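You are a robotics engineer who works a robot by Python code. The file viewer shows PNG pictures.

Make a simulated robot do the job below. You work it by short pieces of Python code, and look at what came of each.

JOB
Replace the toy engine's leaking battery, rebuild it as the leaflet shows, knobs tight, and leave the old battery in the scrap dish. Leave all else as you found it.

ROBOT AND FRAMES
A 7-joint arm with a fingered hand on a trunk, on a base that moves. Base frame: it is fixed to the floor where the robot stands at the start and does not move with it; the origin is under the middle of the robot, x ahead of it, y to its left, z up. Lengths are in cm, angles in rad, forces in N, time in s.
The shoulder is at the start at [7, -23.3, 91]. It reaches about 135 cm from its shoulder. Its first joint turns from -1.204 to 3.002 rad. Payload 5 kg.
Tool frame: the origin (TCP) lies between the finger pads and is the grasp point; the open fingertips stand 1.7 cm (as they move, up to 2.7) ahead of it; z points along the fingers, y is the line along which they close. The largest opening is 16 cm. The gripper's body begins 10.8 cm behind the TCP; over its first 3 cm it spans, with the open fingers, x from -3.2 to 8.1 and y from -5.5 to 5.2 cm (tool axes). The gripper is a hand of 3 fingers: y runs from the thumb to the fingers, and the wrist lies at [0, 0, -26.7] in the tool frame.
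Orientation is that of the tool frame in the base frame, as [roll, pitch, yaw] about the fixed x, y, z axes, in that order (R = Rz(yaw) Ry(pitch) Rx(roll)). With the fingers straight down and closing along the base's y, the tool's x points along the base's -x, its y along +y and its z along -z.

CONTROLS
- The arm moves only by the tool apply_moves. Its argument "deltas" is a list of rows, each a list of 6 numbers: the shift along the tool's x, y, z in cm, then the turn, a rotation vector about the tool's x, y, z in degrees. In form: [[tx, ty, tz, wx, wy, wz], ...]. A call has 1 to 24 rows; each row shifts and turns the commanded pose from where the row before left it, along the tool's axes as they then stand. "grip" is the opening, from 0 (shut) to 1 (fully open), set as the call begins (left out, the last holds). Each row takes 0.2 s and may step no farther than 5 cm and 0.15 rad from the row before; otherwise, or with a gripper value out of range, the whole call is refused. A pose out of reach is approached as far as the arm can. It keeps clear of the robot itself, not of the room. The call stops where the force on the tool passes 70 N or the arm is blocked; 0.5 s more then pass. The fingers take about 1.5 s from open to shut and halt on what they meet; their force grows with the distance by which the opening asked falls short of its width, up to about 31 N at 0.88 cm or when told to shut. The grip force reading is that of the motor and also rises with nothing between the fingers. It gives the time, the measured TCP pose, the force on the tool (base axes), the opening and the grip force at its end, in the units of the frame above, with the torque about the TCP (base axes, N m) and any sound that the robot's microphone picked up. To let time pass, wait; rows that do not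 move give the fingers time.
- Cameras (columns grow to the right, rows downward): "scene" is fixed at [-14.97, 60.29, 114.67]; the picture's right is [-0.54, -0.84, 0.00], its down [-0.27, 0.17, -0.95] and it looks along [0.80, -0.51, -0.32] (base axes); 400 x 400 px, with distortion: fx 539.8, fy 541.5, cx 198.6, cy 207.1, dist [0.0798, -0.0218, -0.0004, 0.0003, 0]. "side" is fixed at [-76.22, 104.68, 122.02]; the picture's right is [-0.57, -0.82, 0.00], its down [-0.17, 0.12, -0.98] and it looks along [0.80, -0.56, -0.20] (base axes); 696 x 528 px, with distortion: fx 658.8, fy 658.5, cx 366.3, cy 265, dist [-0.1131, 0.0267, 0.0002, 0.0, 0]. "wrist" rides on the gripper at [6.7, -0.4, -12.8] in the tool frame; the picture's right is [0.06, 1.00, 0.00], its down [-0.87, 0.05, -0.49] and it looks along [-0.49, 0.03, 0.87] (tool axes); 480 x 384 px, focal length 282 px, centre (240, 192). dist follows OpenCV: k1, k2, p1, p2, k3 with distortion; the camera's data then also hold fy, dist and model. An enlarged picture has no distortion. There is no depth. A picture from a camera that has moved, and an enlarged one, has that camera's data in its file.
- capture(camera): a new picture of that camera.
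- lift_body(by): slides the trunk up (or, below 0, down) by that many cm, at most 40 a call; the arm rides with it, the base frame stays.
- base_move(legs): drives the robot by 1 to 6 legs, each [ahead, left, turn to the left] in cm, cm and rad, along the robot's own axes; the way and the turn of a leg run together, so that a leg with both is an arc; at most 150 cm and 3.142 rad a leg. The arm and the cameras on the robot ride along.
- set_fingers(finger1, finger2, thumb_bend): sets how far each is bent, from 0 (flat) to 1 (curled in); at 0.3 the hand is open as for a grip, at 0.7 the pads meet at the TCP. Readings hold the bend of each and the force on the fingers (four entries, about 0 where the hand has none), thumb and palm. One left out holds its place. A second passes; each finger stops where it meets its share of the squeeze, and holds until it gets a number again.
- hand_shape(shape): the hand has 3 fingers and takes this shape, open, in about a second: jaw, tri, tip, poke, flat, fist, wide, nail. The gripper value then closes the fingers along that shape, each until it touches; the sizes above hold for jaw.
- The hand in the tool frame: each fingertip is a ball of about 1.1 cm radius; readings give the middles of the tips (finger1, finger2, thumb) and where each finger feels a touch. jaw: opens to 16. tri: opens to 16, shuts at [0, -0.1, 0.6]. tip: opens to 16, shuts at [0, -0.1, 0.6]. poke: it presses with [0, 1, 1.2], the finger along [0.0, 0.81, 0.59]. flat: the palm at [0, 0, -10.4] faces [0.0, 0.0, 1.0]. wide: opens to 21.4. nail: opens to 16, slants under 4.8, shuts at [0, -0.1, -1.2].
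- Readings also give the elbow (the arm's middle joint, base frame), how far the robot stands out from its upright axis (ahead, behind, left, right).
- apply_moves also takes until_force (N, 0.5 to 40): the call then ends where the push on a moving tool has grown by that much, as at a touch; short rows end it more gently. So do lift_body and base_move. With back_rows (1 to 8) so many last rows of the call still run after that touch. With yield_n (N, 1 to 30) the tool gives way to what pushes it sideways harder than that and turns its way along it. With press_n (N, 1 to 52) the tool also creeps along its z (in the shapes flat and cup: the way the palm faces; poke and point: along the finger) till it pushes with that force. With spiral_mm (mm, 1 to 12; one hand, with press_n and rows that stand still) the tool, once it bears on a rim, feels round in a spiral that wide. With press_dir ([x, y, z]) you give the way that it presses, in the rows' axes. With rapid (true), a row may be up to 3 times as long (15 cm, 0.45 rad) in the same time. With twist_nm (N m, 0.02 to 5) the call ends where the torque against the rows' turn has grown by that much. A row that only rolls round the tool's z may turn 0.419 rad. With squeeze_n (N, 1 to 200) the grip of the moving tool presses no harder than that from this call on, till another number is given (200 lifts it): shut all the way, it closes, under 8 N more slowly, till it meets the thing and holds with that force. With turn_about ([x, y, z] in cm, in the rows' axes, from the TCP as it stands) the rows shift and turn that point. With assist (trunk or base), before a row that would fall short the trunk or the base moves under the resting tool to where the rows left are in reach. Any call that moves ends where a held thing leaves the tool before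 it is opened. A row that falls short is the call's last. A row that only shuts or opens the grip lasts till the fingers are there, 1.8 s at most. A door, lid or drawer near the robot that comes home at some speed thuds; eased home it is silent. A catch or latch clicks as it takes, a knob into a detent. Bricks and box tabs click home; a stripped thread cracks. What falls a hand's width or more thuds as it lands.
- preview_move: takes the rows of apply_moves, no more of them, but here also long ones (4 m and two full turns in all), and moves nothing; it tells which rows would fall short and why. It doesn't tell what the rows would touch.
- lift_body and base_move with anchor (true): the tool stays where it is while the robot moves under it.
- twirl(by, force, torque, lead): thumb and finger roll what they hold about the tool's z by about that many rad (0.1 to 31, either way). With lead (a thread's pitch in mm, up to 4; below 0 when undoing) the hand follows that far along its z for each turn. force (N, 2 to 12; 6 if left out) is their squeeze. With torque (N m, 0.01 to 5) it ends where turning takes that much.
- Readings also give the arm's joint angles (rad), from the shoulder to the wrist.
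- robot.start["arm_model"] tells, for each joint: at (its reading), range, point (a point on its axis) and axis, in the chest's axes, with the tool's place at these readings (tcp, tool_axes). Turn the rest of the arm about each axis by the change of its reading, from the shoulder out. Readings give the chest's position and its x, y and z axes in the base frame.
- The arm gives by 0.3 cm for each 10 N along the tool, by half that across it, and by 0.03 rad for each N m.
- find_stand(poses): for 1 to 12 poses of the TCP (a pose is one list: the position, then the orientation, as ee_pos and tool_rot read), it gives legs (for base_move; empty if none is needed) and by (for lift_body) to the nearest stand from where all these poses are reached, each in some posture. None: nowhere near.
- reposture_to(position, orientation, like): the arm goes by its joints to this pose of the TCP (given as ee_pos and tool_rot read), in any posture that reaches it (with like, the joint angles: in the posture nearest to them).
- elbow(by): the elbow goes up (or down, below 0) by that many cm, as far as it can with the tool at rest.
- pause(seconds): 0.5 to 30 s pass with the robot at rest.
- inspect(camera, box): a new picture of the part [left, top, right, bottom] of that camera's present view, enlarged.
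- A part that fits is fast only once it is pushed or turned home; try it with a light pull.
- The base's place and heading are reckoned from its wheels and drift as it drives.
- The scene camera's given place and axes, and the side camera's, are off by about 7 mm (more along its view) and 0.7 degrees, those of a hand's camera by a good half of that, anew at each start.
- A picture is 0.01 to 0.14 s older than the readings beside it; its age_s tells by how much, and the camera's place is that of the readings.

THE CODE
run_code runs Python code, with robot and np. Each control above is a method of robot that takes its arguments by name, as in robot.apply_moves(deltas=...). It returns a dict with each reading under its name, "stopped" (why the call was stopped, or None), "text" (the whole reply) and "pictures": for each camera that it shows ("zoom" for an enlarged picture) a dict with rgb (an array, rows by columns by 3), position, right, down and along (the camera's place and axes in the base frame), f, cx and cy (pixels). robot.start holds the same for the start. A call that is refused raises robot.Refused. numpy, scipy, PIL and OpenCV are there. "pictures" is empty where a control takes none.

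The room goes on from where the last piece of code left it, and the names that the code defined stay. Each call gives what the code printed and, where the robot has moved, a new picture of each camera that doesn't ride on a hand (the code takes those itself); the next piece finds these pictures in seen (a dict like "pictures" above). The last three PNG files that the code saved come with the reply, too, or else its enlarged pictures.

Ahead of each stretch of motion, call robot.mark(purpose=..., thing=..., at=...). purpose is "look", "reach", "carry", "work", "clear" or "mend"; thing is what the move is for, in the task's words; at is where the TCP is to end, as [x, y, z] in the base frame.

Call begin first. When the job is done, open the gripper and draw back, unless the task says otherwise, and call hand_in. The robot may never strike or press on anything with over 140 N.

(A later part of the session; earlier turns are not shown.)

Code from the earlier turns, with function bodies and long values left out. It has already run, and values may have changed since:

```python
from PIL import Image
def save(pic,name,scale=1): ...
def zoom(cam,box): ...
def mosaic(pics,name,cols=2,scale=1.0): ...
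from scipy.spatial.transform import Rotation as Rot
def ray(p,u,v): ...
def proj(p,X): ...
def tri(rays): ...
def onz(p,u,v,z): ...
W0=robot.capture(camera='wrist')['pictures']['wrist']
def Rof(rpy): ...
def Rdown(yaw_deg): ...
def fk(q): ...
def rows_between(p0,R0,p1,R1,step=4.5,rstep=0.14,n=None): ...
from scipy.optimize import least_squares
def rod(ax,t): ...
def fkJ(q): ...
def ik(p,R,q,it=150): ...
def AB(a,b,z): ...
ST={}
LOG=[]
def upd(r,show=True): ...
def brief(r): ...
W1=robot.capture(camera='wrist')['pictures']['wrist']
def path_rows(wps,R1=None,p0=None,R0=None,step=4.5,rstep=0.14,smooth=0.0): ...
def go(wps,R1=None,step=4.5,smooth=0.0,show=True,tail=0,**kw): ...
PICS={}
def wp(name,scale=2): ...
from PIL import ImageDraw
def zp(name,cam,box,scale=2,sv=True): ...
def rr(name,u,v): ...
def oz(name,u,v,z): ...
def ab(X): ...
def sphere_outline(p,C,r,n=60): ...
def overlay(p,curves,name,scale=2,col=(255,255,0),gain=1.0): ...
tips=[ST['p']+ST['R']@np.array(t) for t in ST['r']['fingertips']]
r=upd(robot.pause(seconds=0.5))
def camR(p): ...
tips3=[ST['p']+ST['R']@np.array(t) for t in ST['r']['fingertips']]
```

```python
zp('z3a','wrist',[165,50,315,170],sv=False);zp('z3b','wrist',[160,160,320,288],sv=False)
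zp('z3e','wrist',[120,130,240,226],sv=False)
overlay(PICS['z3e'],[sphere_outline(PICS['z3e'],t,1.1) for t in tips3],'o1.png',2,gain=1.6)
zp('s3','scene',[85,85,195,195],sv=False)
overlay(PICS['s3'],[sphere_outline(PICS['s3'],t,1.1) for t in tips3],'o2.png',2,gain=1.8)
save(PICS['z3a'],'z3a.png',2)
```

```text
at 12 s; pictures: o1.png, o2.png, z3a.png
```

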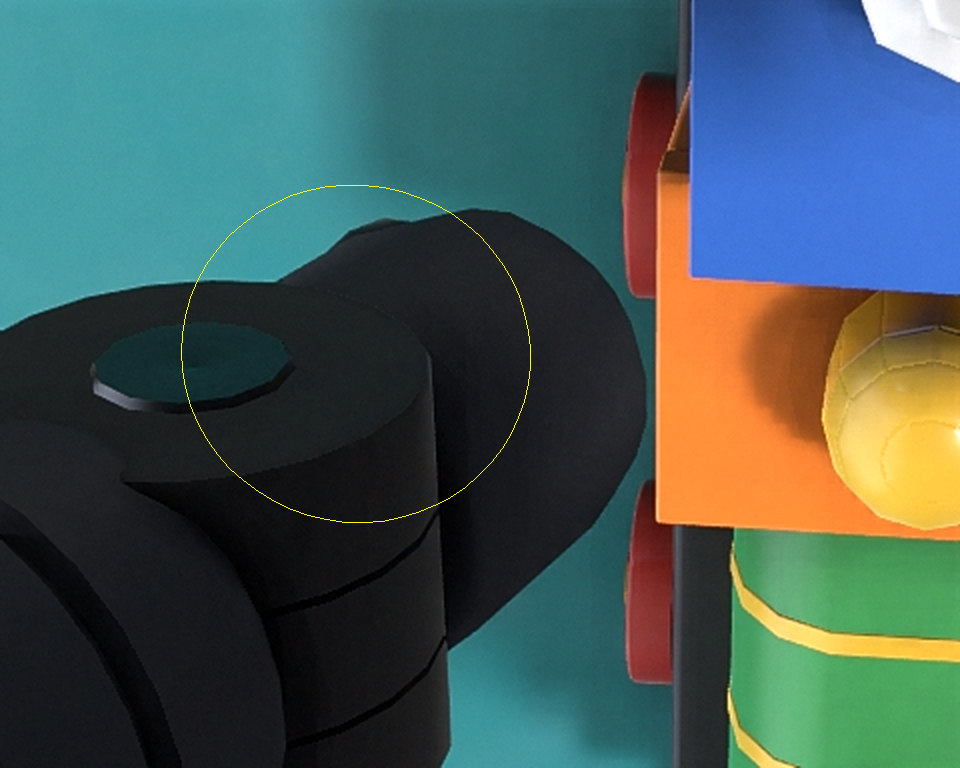

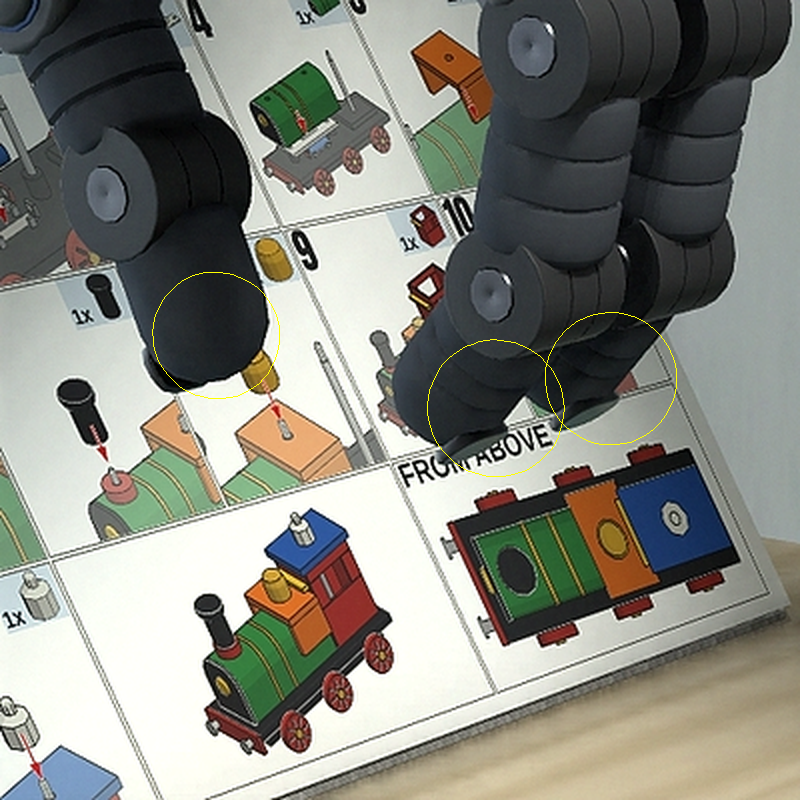

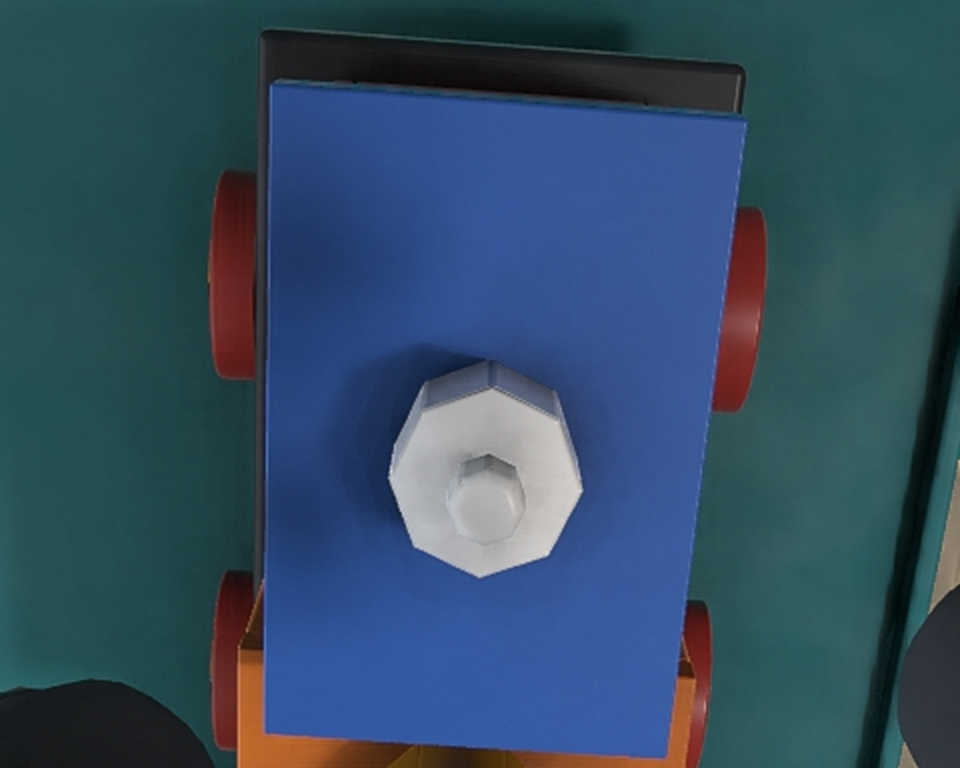

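```python
W1['scale']=2;W1['cam']='wrist';PICS['W1']=W1
for k in('w2','w3'):PICS[k]['cam']='wrist';PICS[k]['scale']=2
PICS['sE']['cam']='scene';PICS['sB']['cam']='scene';PICS['dE']['cam']='side'
PICS['sL']=dict(PICS['sE'],f=1176.8,cx=396.8,cy=350.1,scale=1,cam='scene')
CAL={'wrist':np.zeros(6),'scene':np.zeros(6),'side':np.zeros(6)}
def cal(p,c=None):
    c=CAL[p['cam']] if c is None else c
    R=camR(p);U,_,Vt=np.linalg.svd(R);R=U@Vt
    q=dict(p);q['position']=np.array(p['position'])+R@c[:3]
    R2=R@Rot.from_rotvec(np.radians(c[3:])).as_matrix()
    q['right'],q['down'],q['along']=R2.T
    return q
def rr(name,u,v):
    p=cal(PICS[name]);s=p.get('scale',2)
    return ray(p,(u+0.5)/s-0.5,(v+0.5)/s-0.5)
OBS={'wh_top':[('z2a',534,637),('sE',674,40),('z3a',486,512),('dE',568,63)],
'roof_rear_near':[('z2a',683,292),('sE',866,115),('z3a',746,122),('dE',703,125)],
'roof_rear_far':[('z2a',302,336),('z3a',273,85)],
'roof_front_near':[('z2b',605,82),('sE',651,213),('z3a',667,758),('dE',562,170)],
'roof_front_far':[('z2b',314,113),('sE',482,166),('z3a',266,733),('dE',431,148)],
'tank_front_near':[('z2b',598,190),('sE',540,389),('z3e_',0,0),('dE',491,277)],
'tank_front_far':[('z2b',275,224),('sE',330,317),('z3e',659,522),('dE',329,245)],
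'chim_top':[('z2b',480,578),('sE',172,281),('dE',268,176),('w3',461,548)],
'deck_rear_near':[('z2a',603,87),('sE',908,430),('z3a',744,68)],
'deck_rear_far':[('z2a',168,140),('z3a',261,33)],
'wh_v_rear':[('z2a',518,538),('z3a',492,388)],'wh_v_front':[('z2a',518,669),('z3a',481,577)],'wh_v_near':[('z2a',596,594),('z3a',583,491)],
'bat_plus':[('z2c',650,576),('sB',250,301),('dE',845,393)],
'leaf_tl':[('W1',445,447),('sL',10,82)],'leaf_bl':[('W1',501,202),('sL',139,357),('w2',93,97)],'leaf_br':[('W1',95,59),('sL',386,266),('dE',732,75)],
'mat_far_right':[('W1',449,167),('sE',530,57),('dE',349,185)],
'mat_near_left':[('w2',684,632),('w3',551,652)],
}
OBS={k:[o for o in v if o[0] in PICS] for k,v in OBS.items()}
# known points (base frame), seen at pixel: (pic,u,v,X,sigma cm)
KN=[('z3d',358,218,tips3[0],0.1),('z3d',290,543,tips3[1],0.1),('z3e',470,379,tips3[2],0.1),
    ('s3',205,327,tips3[2],0.15),('s3',455,385,tips3[1],0.2)]
LEVEL=[['roof_rear_near','roof_rear_far','roof_front_near','roof_front_far'],['tank_front_near','tank_front_far'],['deck_rear_near','deck_rear_far'],['leaf_bl','leaf_br']]
def BA(verbose=True):
    names=list(OBS);X0=np.array([tri([rr(*t) for t in OBS[k]])[0] for k in names])
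    cams=['wrist','scene','side']
    pri=np.r_[[.4]*3,[.4]*3,[.8,.8,1.5],[.8]*3,[.8,.8,1.5],[.8]*3]
    def res(x,det=False):
        C={c:x[6*i:6*i+6] for i,c in enumerate(cams)};X=x[18:].reshape(-1,3);out=[x[:18]/pri];cache={};D=[]
        def one(nm,u,v,P,sg):
            if nm not in cache:cache[nm]=cal(PICS[nm],C[PICS[nm]['cam']])
            p=cache[nm];s=p['scale'];q=proj(p,P)[0];dep=(P-p['position'])@p['along']
            e=(q-((np.array([u,v])+.5)/s-.5))*dep/p['f']
            if sg is None: sg=np.hypot(0.04,2.0/s*dep/p['f'])
            return e,sg
        for i,k in enumerate(names):
            for o in OBS[k]:
                e,sg=one(*o[:3],X[i],None);out.append(e/sg);D.append((k,o[0],e))
        for o in KN:
            e,sg=one(*o);out.append(e/sg);D.append(('known',o[0],e))
        for L in LEVEL:
            z=np.array([X[names.index(k),2] for k in L]);out.append((z-z.mean())/0.04)
        return D if det else np.concatenate(out)
    s=least_squares(res,np.r_[np.concatenate([CAL[c] for c in cams]),X0.ravel()],loss='soft_l1')
    cov=np.linalg.inv(s.jac.T@s.jac);sd=np.sqrt(np.diag(cov))
    for i,c in enumerate(cams):CAL[c]=s.x[6*i:6*i+6];print(c,CAL[c],sd[6*i:6*i+6])
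    X=s.x[18:].reshape(-1,3)
    if verbose:
        for i,k in enumerate(names):print(k,X[i],ab(X[i]),sd[18+3*i:21+3*i])
        print([(k,n,np.round(e,2).tolist()) for k,n,e in res(s.x,True) if np.linalg.norm(e)>0.1])
    return dict(zip(names,X))
PTS=BA()
```

```text
wrist [-0.46 -0.1   0.3   0.39 -0.18 -0.18] [0.08 0.07 0.15 0.15 0.11 0.17]
scene [-0.04  0.25 -1.69 -0.19  0.48  0.69] [0.26 0.29 0.33 0.21 0.19 0.27]
side [-0.74 -0.04  0.45  0.24  0.4  -0.44] [0.49 0.49 0.74 0.19 0.19 0.31]
wh_top [45.38 30.91 92.77] [53.57 12.04 92.77] [0.09 0.08 0.14]
roof_rear_near [44.2  25.81 90.01] [50.6   7.73 90.01] [0.09 0.08 0.14]
roof_rear_far [49.71 27.94 90.  ] [56.5   7.67 90.  ] [0.1  0.09 0.14]
roof_front_near [41.02 33.9  90.  ] [50.62 16.42 90.  ] [0.1  0.08 0.14]
roof_front_far [46.54 36.05 90.  ] [56.55 16.39 90.  ] [0.1  0.09 0.14]
tank_front_near [38.58 38.23 87.29] [49.95 21.34 87.29] [0.12 0.1  0.15]
tank_front_far [45.41 40.87 87.31] [57.27 21.28 87.31] [0.11 0.1  0.15]
chim_top [39.43 46.25 91.69] [53.68 28.48 91.69] [0.12 0.11 0.15]
deck_rear_near [43.19 25.36 80.76] [49.49  7.68 80.76] [0.1  0.09 0.16]
deck_rear_far [50.83 28.34 80.75] [57.69  7.63 80.75] [0.11 0.11 0.17]
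wh_v_rear [45.84 29.75 91.77] [53.58 10.78 91.77] [0.1  0.1  0.23]
wh_v_front [44.94 32.03 91.71] [53.58 13.24 91.71] [0.11 0.12 0.26]
wh_v_near [44.23 30.45 91.67] [52.33 12.03 91.67] [0.11 0.1  0.25]
bat_plus [47.05 17.09 77.59] [50.04 -1.43 77.59] [0.11 0.11 0.18]
leaf_tl [103.09  28.21 102.39] [106.23 -11.72 102.39] [0.28 0.23 0.34]
leaf_bl [88.97 22.75 76.64] [ 91.1  -11.6   76.64] [0.21 0.2  0.33]
leaf_br [104.53 -16.17  76.63] [ 91.24 -53.51  76.63] [0.36 0.25 0.33]
mat_far_right [89.74 16.17 77.39] [ 89.39 -18.    77.39] [0.26 0.18 0.27]
mat_near_left [18.33 71.27 75.4 ] [43.28 59.52 75.4 ] [3.38 5.03 4.29]
[('leaf_tl', 'sL', [0.09, 0.04]), ('leaf_bl', 'sL', [-0.04, 0.11]), ('mat_near_left', 'w2', [-0.02, -0.2]), ('mat_near_left', 'w3', [0.0, 0.12]), ('known', 'z3e', [-0.28, 0.01]), ('known', 's3', [-0.23, 0.02]), ('known', 's3', [0.21, 0.18])]
at 12 s; pictures: none, as the robot has not moved
```

```python
YAW=291.25;RD=Rdown(YAW)
WH=np.array([45.39,30.91,0])
def Z(p,z):return np.array([p[0],p[1],z],float)
robot.mark(purpose='reach',thing='whistle knob',at=list(Z(WH,92.0)))
go([Z(WH,96),Z(WH,92.0)],RD,step=2.0,grip=0.27,tail=3)
print(ST['r']['fingertips'])
wp('w4',0);zp('z4','wrist',[130,90,370,282]);zp('s4','scene',[100,170,170,240])
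```

```text
t 14.1 p [45.13, 31.02, 92.13] rot [3.134, 0.002, -1.195] F [0.2, 0.1, 0.1] T [0.01, -0.02, 0.0] gap 4.25 gf 0.1 ff [0.0, 0.1, 0.1, 0.1, 0.1, 0.0] stop None ['mean force: [0.04, 0.38, -0.27]', "joints allow a turn about the tool's z of: [2.443, -3.491]"]
[[1.53, 3.19, 0.73], [-1.56, 3.2, 0.67], [0.03, -3.29, 0.34]]
at 14 s; pictures: scene, side, z4.png, s4.png
```

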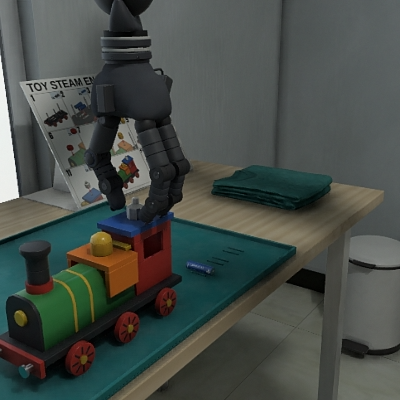

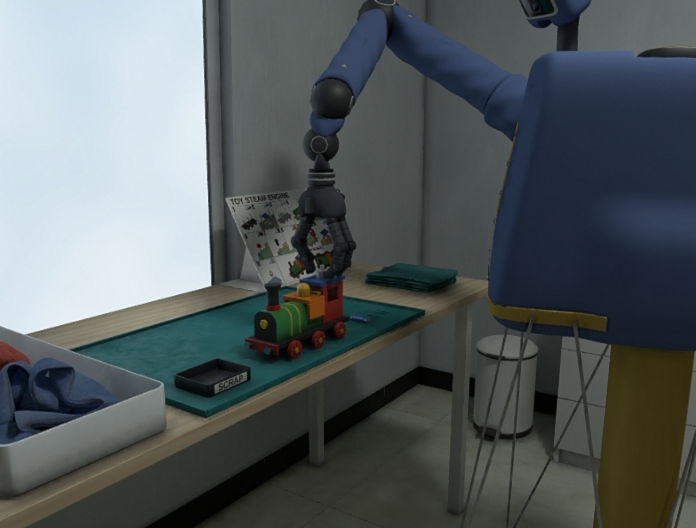

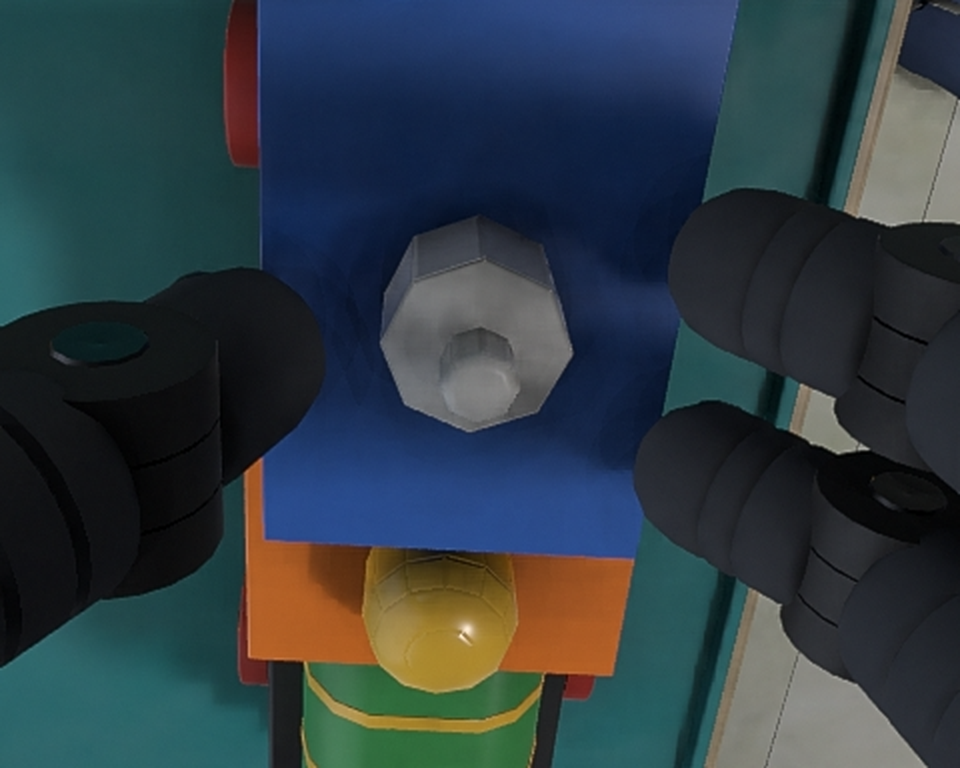

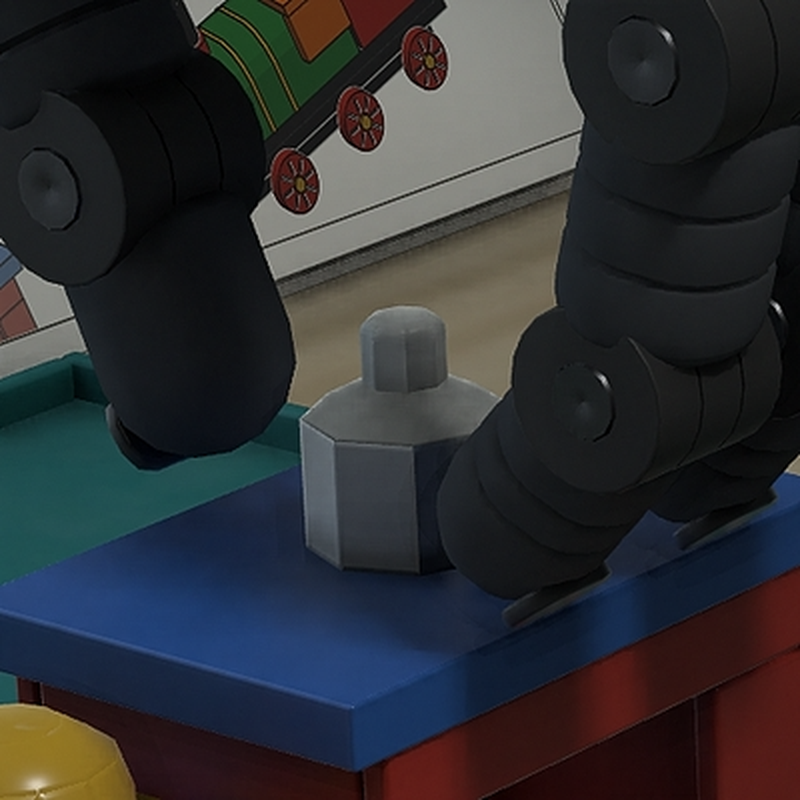

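```python
def intool(X):return ST['R'].T@(np.array(X)-ST['p'])
for k,(u,v) in {'wh_v_rear':(484,258),'wh_v_front':(470,433),'wh_v_near':(573,353),'roof_front_near':(636,558),'roof_front_far':(266,539),'tank_front_near':(614,676),'tank_front_far':(249,659)}.items():
    X=oz('z4',u,v,PTS[k][2]);print(k,X,PTS[k],X-PTS[k])
    OBS[k].append(('z4',u,v))
OBS['wh_v_far']=[('z4',381,340),('z3a',389,479)]
OBS['roof_front_near'].append(('s4',353,709));OBS['wh_top'].append(('s4',404,313))
print(ST['r']['joint angles'])
PTS=BA()
c=(PTS['wh_v_rear']+PTS['wh_v_front']+PTS['wh_v_near']+PTS['wh_v_far'])/4;print(c,intool(c))
```

```text
wh_v_rear [45.86 29.49 91.77] [45.84 29.75 91.77] [ 0.02 -0.25  0.  ]
wh_v_front [44.93 31.8  91.71] [44.94 32.03 91.71] [-0.01 -0.24  0.  ]
wh_v_near [44.25 30.2  91.67] [44.23 30.45 91.67] [ 0.01 -0.25  0.  ]
roof_front_near [41.04 33.64 90.  ] [41.02 33.9  90.  ] [ 0.01 -0.26  0.  ]
roof_front_far [46.52 35.79 90.  ] [46.54 36.05 90.  ] [-0.02 -0.26  0.  ]
tank_front_near [38.57 37.97 87.29] [38.58 38.23 87.29] [-0.01 -0.26  0.  ]
tank_front_far [45.41 40.65 87.31] [45.41 40.87 87.31] [-0.   -0.22  0.  ]
[2.183, 0.34, -2.115, 2.265, -0.97, 0.255, 0.541]
wrist [-0.52  0.08  0.27  1.   -0.06  0.36] [0.08 0.07 0.15 0.11 0.08 0.17]
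scene [-0.42  0.27 -1.96 -0.21  0.89  0.38] [0.26 0.29 0.34 0.21 0.18 0.26]
side [-1.62 -0.02 -0.12  0.23  0.8  -0.78] [0.5  0.5  0.76 0.19 0.19 0.32]
wh_top [45.38 30.81 92.7 ] [53.53 11.94 92.7 ] [0.1  0.09 0.13]
roof_rear_near [44.13 25.7  89.91] [50.49  7.65 89.91] [0.1  0.09 0.14]
roof_rear_far [49.7  27.79 89.89] [56.44  7.54 89.89] [0.1  0.09 0.14]
roof_front_near [41.01 33.81 89.88] [50.58 16.33 89.88] [0.1  0.09 0.13]
roof_front_far [46.57 35.93 89.86] [56.53 16.26 89.86] [0.1  0.1  0.14]
tank_front_near [38.59 38.12 87.12] [49.91 21.24 87.12] [0.11 0.1  0.14]
tank_front_far [45.47 40.74 87.12] [57.28 21.14 87.12] [0.11 0.11 0.14]
chim_top [39.55 46.19 91.49] [53.77 28.39 91.49] [0.13 0.12 0.14]
deck_rear_near [43.1  25.14 80.66] [49.33  7.51 80.66] [0.1  0.09 0.16]
deck_rear_far [50.8  28.06 80.66] [57.56  7.39 80.66] [0.11 0.11 0.17]
wh_v_rear [45.82 29.65 91.62] [53.51 10.7  91.62] [0.11 0.11 0.25]
wh_v_front [44.9  31.99 91.48] [53.52 13.21 91.48] [0.11 0.12 0.24]
wh_v_near [44.18 30.38 91.48] [52.26 11.98 91.48] [0.12 0.11 0.26]
bat_plus [46.88 16.79 77.51] [49.77 -1.64 77.51] [0.12 0.1  0.18]
leaf_tl [102.89  28.01 102.16] [105.98 -11.83 102.16] [0.27 0.22 0.34]
leaf_bl [88.78 22.25 76.64] [ 90.74 -12.    76.64] [0.23 0.23 0.35]
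leaf_br [103.68 -16.39  76.65] [ 90.37 -53.41  76.65] [0.34 0.24 0.35]
mat_far_right [89.15 15.98 77.32] [ 88.77 -17.96  77.32] [0.26 0.17 0.28]
mat_near_left [19.07 70.46 75.59] [43.67 58.49 75.59] [3.2  4.76 4.13]
wh_v_far [46.47 31.43 90.97] [54.78 12.11 90.97] [0.11 0.16 0.39]
[('leaf_bl', 'W1', [-0.52, 0.05]), ('leaf_bl', 'sL', [0.08, -0.11]), ('leaf_bl', 'w2', [0.06, 0.14]), ('mat_near_left', 'w2', [-0.02, -0.2]), ('mat_near_left', 'w3', [-0.0, 0.12]), ('known', 'z3d', [0.03, -0.1]), ('known', 'z3e', [-0.25, 0.02]), ('known', 's3', [-0.27, -0.05]), ('known', 's3', [0.18, 0.15])]
[45.34 30.86 91.39] [ 0.23 -0.15  0.74]
at 14 s; pictures: none, as the robot has not moved
```

```python
def nudge(dx=0,dy=0,dz=0,rot=(0,0,0),tail=2,n=1,show=True,**kw):
    return upd(robot.apply_moves(deltas=[[dx/n,dy/n,dz/n,*[a/n for a in rot]]]*n+[[0]*6]*tail,**kw),show)
nudge(0.25,-0.13,0.15,tail=1)
robot.mark(purpose='work',thing='whistle knob',at=list(Z(WH,92.2)))
r=upd(robot.twirl(by=-6.28,lead=-1.0,force=8))
print(r['fingertips'])
zp('z5','wrist',[130,90,370,282]);zp('s5','scene',[100,170,170,240])
```

```text
t 14.6 p [45.37, 30.76, 91.99] rot [3.134, 0.002, -1.195] F [-0.5, -0.4, -0.9] T [0.02, -0.03, 0.03] gap 4.25 gf 0.0 ff [0.1, 0.0, 0.0, 0.1, 0.0, 0.0] stop None ["joints allow a turn about the tool's z of: [2.443, -3.491]"]
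t 39.7 p [45.31, 30.77, 92.04] rot [-3.133, -0.006, 1.954] F [-0.9, -0.6, 1.2] T [0.04, -0.03, -0.01] gap 1.64 gf 0.1 ff [0.1, 0.5, 0.0, 0.0, 1.6, 0.0] stop None ['mean force: [-0.35, 0.27, -0.02]', 'touch: [-, [-0.78, 0.99, 0.38], [0.07, -1.18, 0.35]]', 'fingers rolled: -6.283', 'strokes: 3']
[[1.43, 1.7, 0.61], [-1.55, 1.69, 0.56], [-0.01, -2.13, 0.45]]
at 40 s; pictures: scene, side, z5.png, s5.png
```

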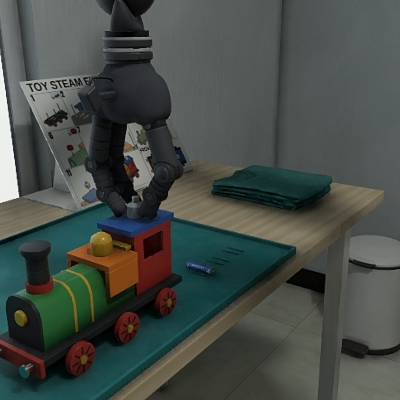

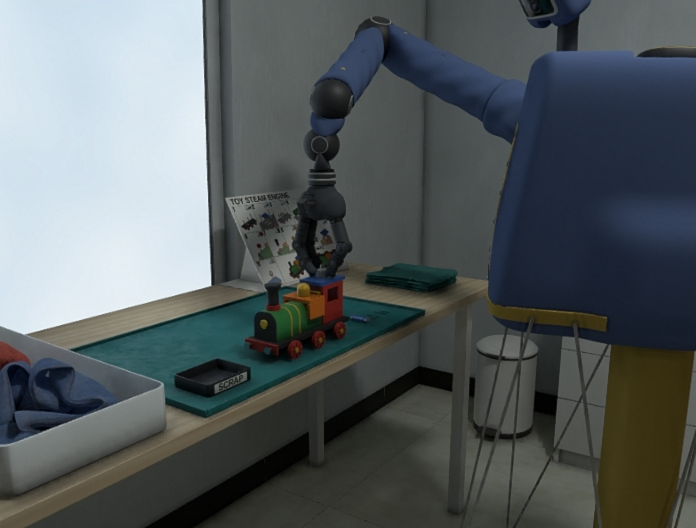

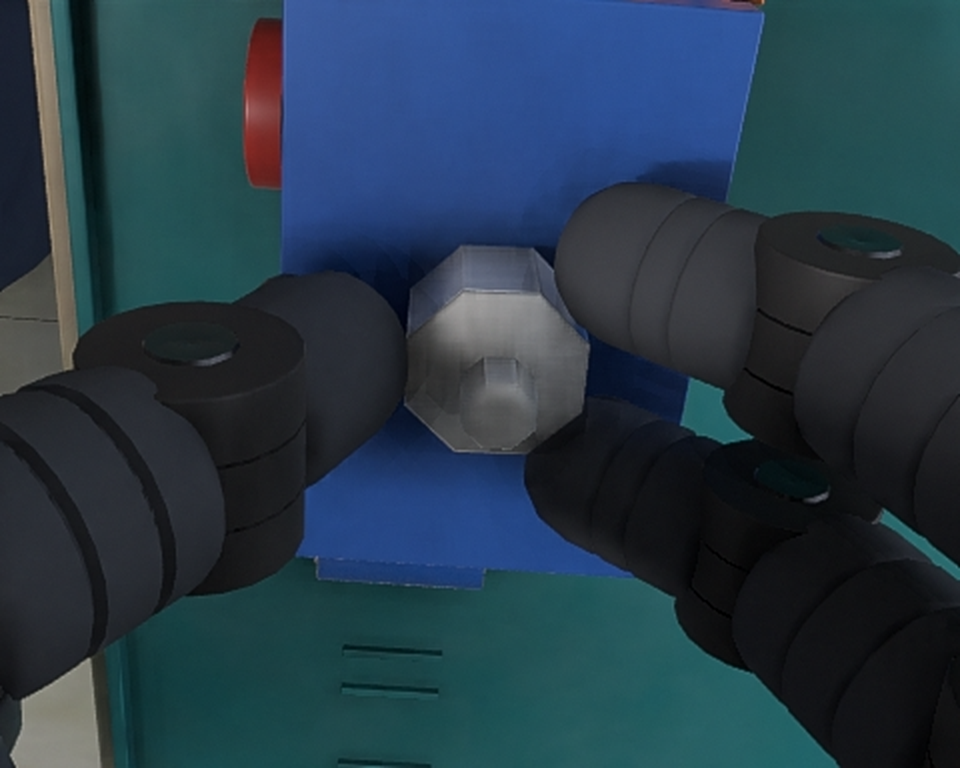

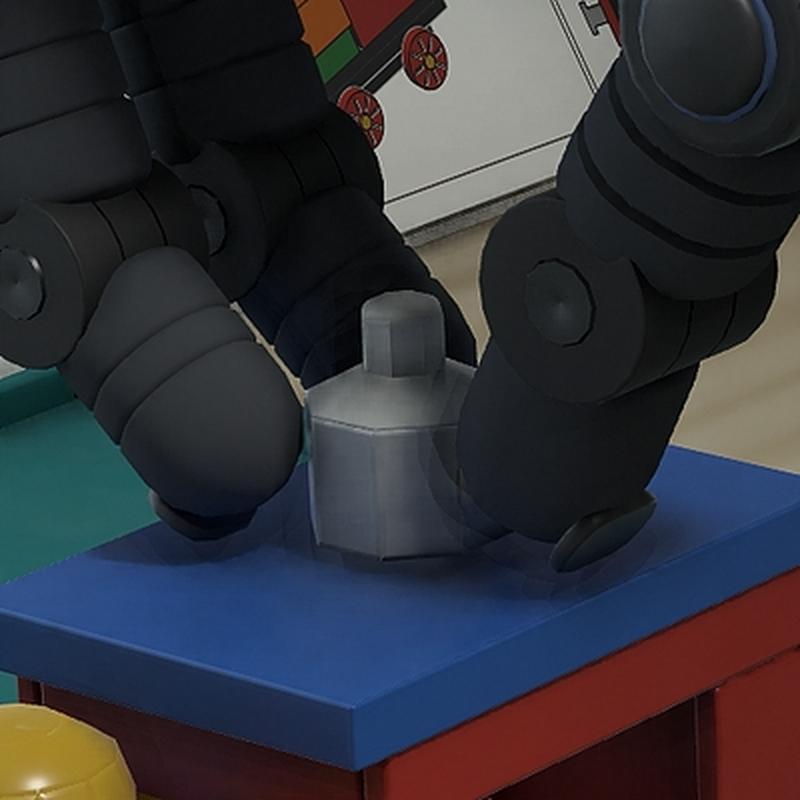

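```python
wp('w5',0)
r=upd(robot.twirl(by=-25,lead=-2.0,force=6))
print(r['fingertips'],r['joint angles'])
zp('z6','wrist',[130,90,370,282]);zp('s6','scene',[100,170,170,240])
```

```text
t 113.0 p [45.31, 30.96, 92.46] rot [-3.122, -0.007, 1.947] F [-0.7, 0.2, -1.0] T [0.01, -0.01, -0.01] gap 2.23 gf 0.0 ff [0.1, 0.1, 0.0, 0.1, 0.7, 0.0] stop None ['mean force: [-0.22, 0.6, -0.36]', 'touch: [-, -, [-0.14, -1.16, 0.53]]', 'fingers rolled: -15.708', 'strokes: 6']
[[1.5, 2.23, 0.73], [-1.44, 2.07, 0.61], [0.05, -2.27, 0.43]] [1.803, 0.464, -1.665, 2.246, -1.436, 0.176, -2.66]
at 113 s; pictures: scene, side, z6.png, s6.png
```

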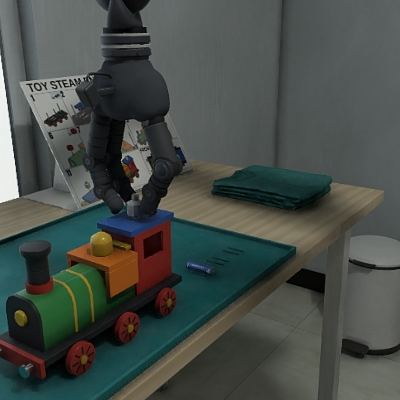

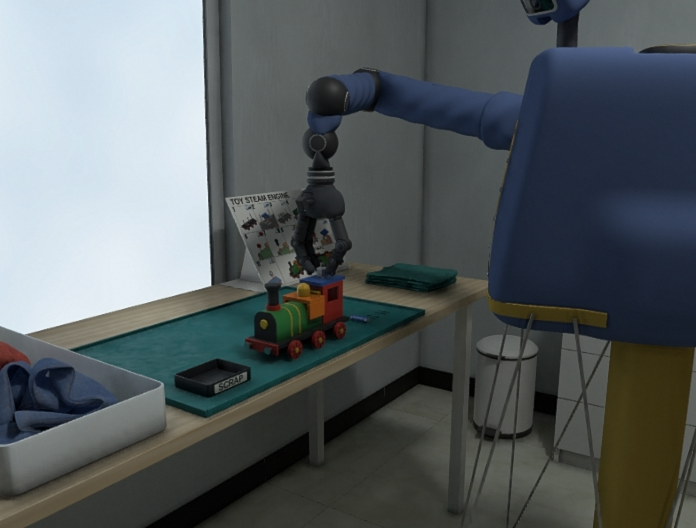

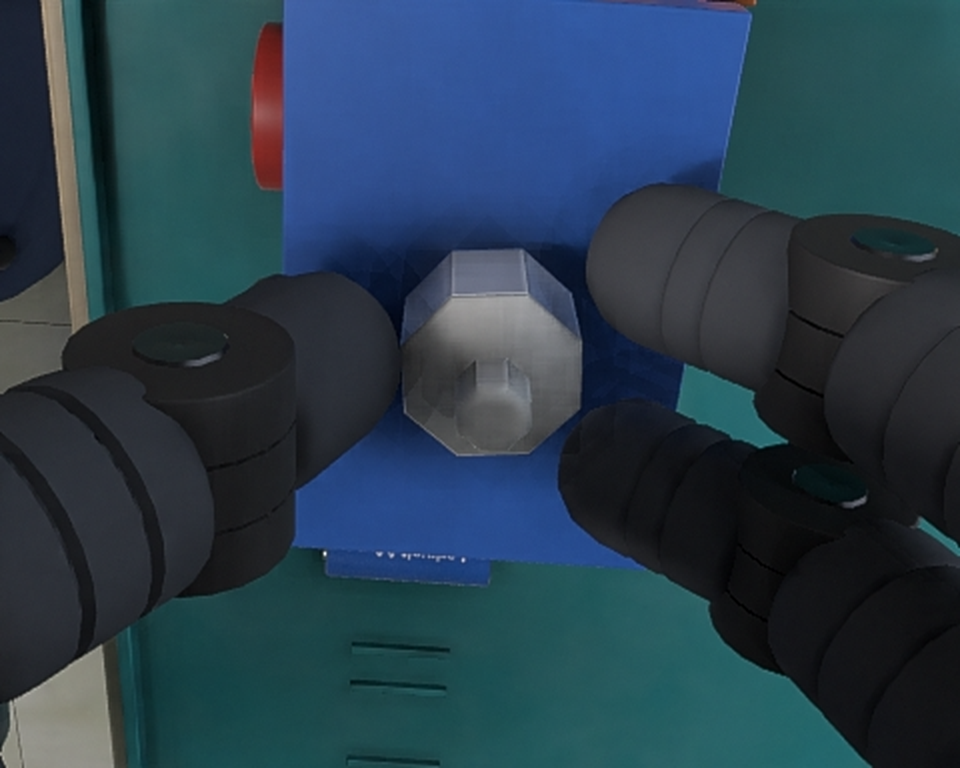

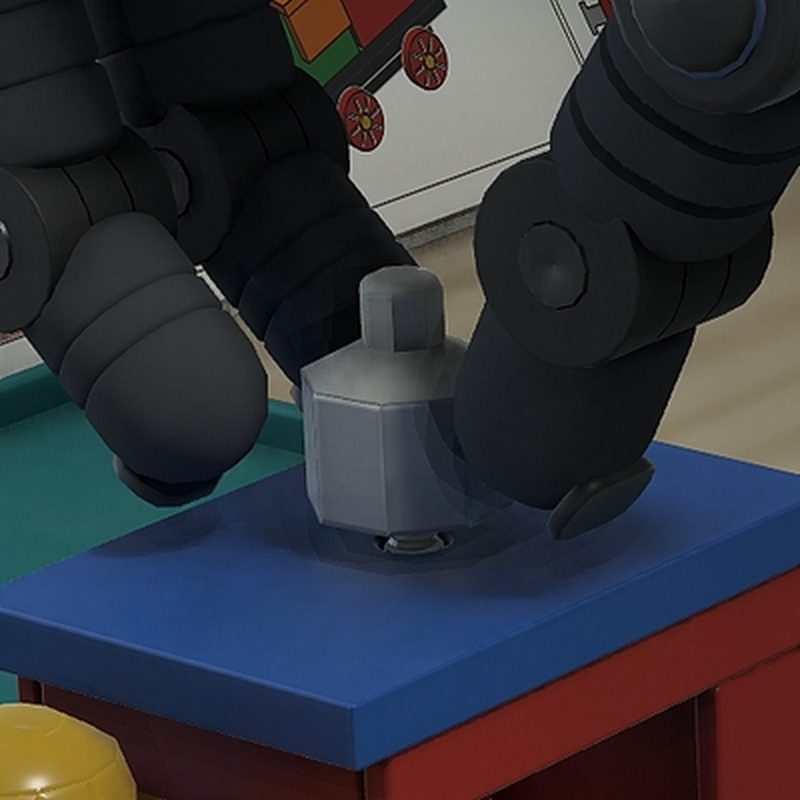

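```python
import datetime;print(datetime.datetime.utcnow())
print(LOG[-1])
r=upd(robot.elbow(by=12));print(r['joint angles'],r['elbow'])
r=upd(robot.twirl(by=-15,lead=-1.5,force=6))
print(r['fingertips'],r['joint angles'])
zp('z7','wrist',[130,90,370,282]);zp('s7','scene',[100,170,170,240])
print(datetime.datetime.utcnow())
```

```text
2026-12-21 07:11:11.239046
t: 113.0
ee_pos: [45.31, 30.96, 92.46]
tool_rot: [-3.122, -0.007, 1.947]
ft_force: [-0.7, 0.2, -1.0]
mean force: [-0.22, 0.6, -0.36]
wrist_torque: [0.01, -0.01, -0.01]
finger_gap: 2.23
grip_force: 0.0
shape: tip
bend: [0.64, 0.65, 0.64]
finger forces: [0.1, 0.1, 0.0, 0.1, 0.7, 0.0]
fingertips: [[1.5, 2.23, 0.73], [-1.44, 2.07, 0.61], [0.05, -2.27, 0.43]]
touch: [-, -, [-0.14, -1.16, 0.53]]
joint angles: [1.803, 0.464, -1.665, 2.246, -1.436, 0.176, -2.66]
elbow: [73.05, -1.71, 133.39]
trunk travel left (down, up): [-60.5, 33.5]
robot x, y, heading: [-0.09, 0.32, 0.645]
stands out: [66.4, 28.0, 28.0, 53.3]
chest position: [0.63, -0.05, 121.45]
chest axes: [[0.7994, 0.6007, -0.0043], [-0.6007, 0.7994, 0.0028], [0.0051, 0.0003, 1.0]]
fingers rolled: -15.708
strokes: 6
t 114.4 p [45.27, 30.97, 92.56] rot [-3.123, -0.007, 1.945] F [-0.7, 0.4, -0.1] T [0.0, -0.02, 0.03] gap 2.15 gf 0.0 ff [0.1, 0.0, 0.1, 0.0, 0.5, 0.0] stop None ['touch: [-, -, [-0.24, -1.24, 0.5]]']
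[2.07, 0.401, -1.984, 2.258, -1.114, 0.234, -2.63] [68.46, -1.08, 145.45]
t 143.6 p [45.5, 30.74, 93.02] rot [-3.12, -0.01, 1.956] F [-0.2, -0.4, -0.1] T [0.0, 0.03, -0.04] gap 1.54 gf 5.8 ff [3.1, 2.9, 0.0, 0.1, 4.8, 0.0] stop it has come off its thread and is still held ['touch: [[1.02, 0.84, 0.55], [-0.79, 0.86, 0.59], [0.0, -1.19, 0.59]]', 'fingers rolled: -6.283', 'strokes: 3', 'stopped: it has come off its thread and is still held']
[[1.45, 1.53, 0.61], [-1.54, 1.36, 0.65], [0.05, -2.27, 0.43]] [1.934, 0.452, -1.812, 2.251, -1.29, 0.216, -2.662]
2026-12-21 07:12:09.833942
at 144 s; pictures: scene, side, z7.png, s7.png
```

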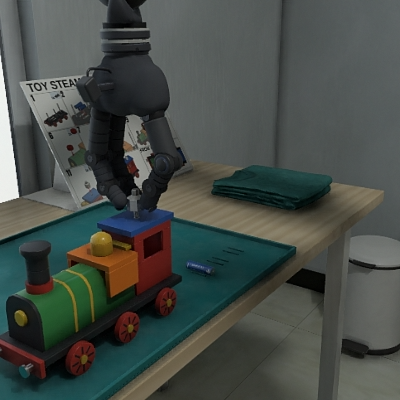

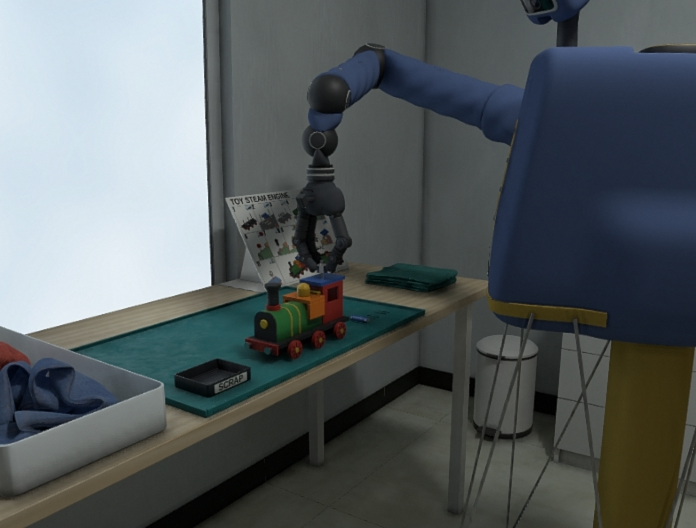

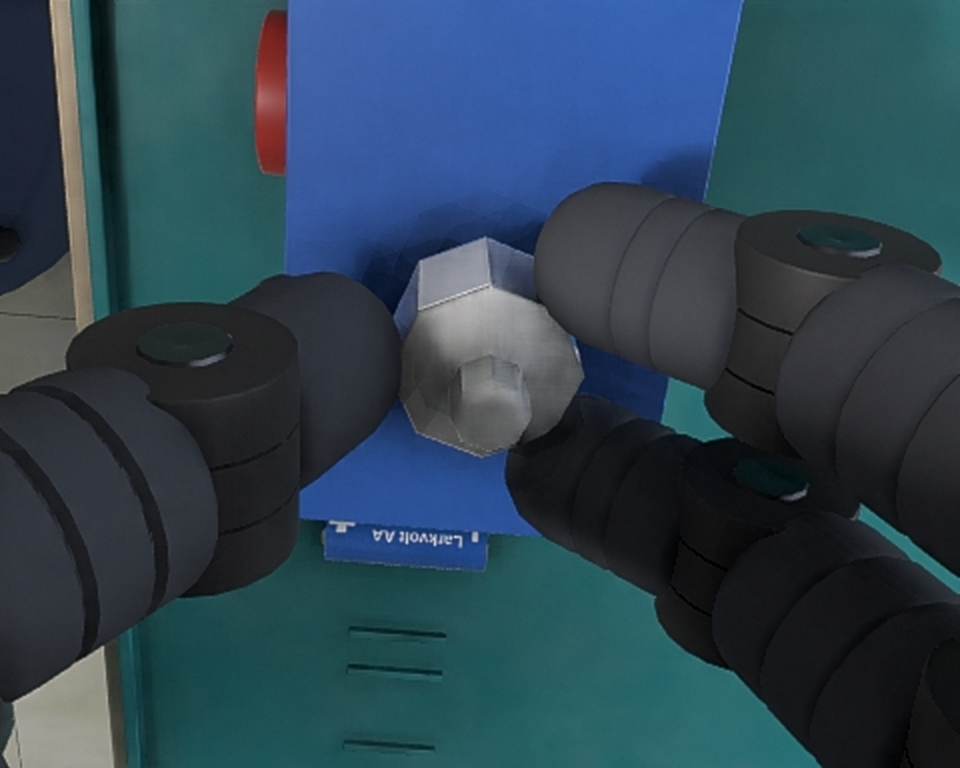

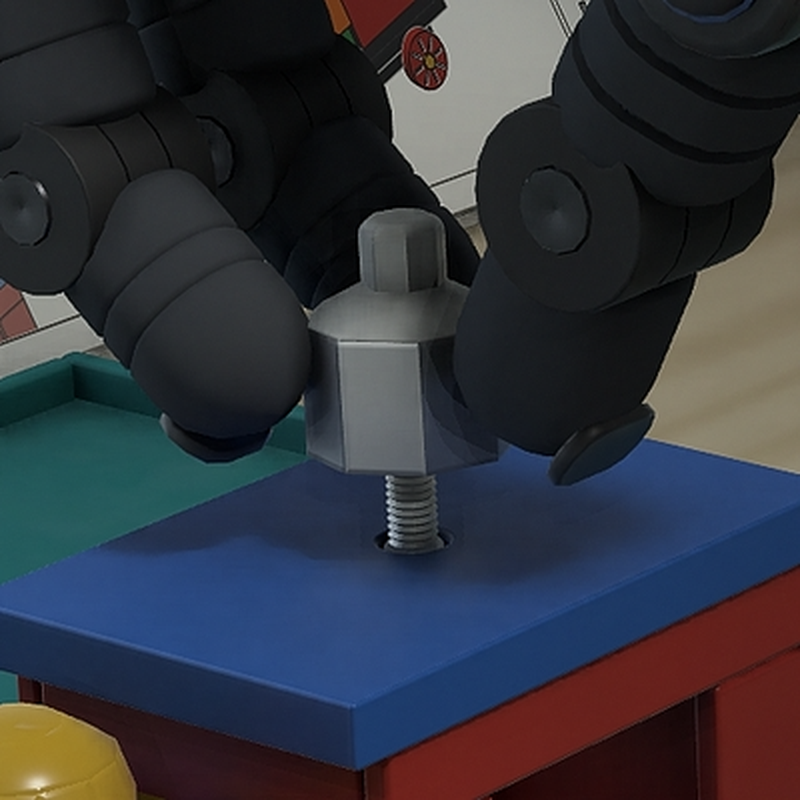

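```python
KNOB={'whistle':dict(off=ST['p'].copy(),R=ST['R'].copy(),tips=ST['r']['fingertips'])}
robot.mark(purpose='carry',thing='whistle knob',at=list(AB(68,-3,78.8)))
go([ST['p']+[0,0,1.5],ST['p']+[0,0,4.5]],Rdown(111.25),step=1.5,tail=2)
print(ST['r']['fingertips'])
wp('w8');zp('z8','wrist',[150,40,350,200]);zp('s8','scene',[100,160,170,230])
```

```text
t 144.7 p [45.5, 30.71, 97.51] rot [-3.139, 0.003, 1.939] F [0.6, 0.0, -0.2] T [0.04, -0.06, -0.02] gap 1.36 gf 31.0 ff [17.4, 14.4, 0.0, 0.1, 27.1, 0.0] stop None ['mean force: [0.03, -0.14, 0.71]', 'touch: [[0.98, 0.98, 0.57], [-0.88, 0.8, 0.48], [-0.07, -1.13, 0.38]]', "joints allow a turn about the tool's z of: [5.585, -0.349]"]
[[1.45, 1.53, 0.61], [-1.48, 1.3, 0.62], [-0.02, -2.04, 0.43]]
at 145 s; pictures: scene, side, w8.png, z8.png, s8.png
```

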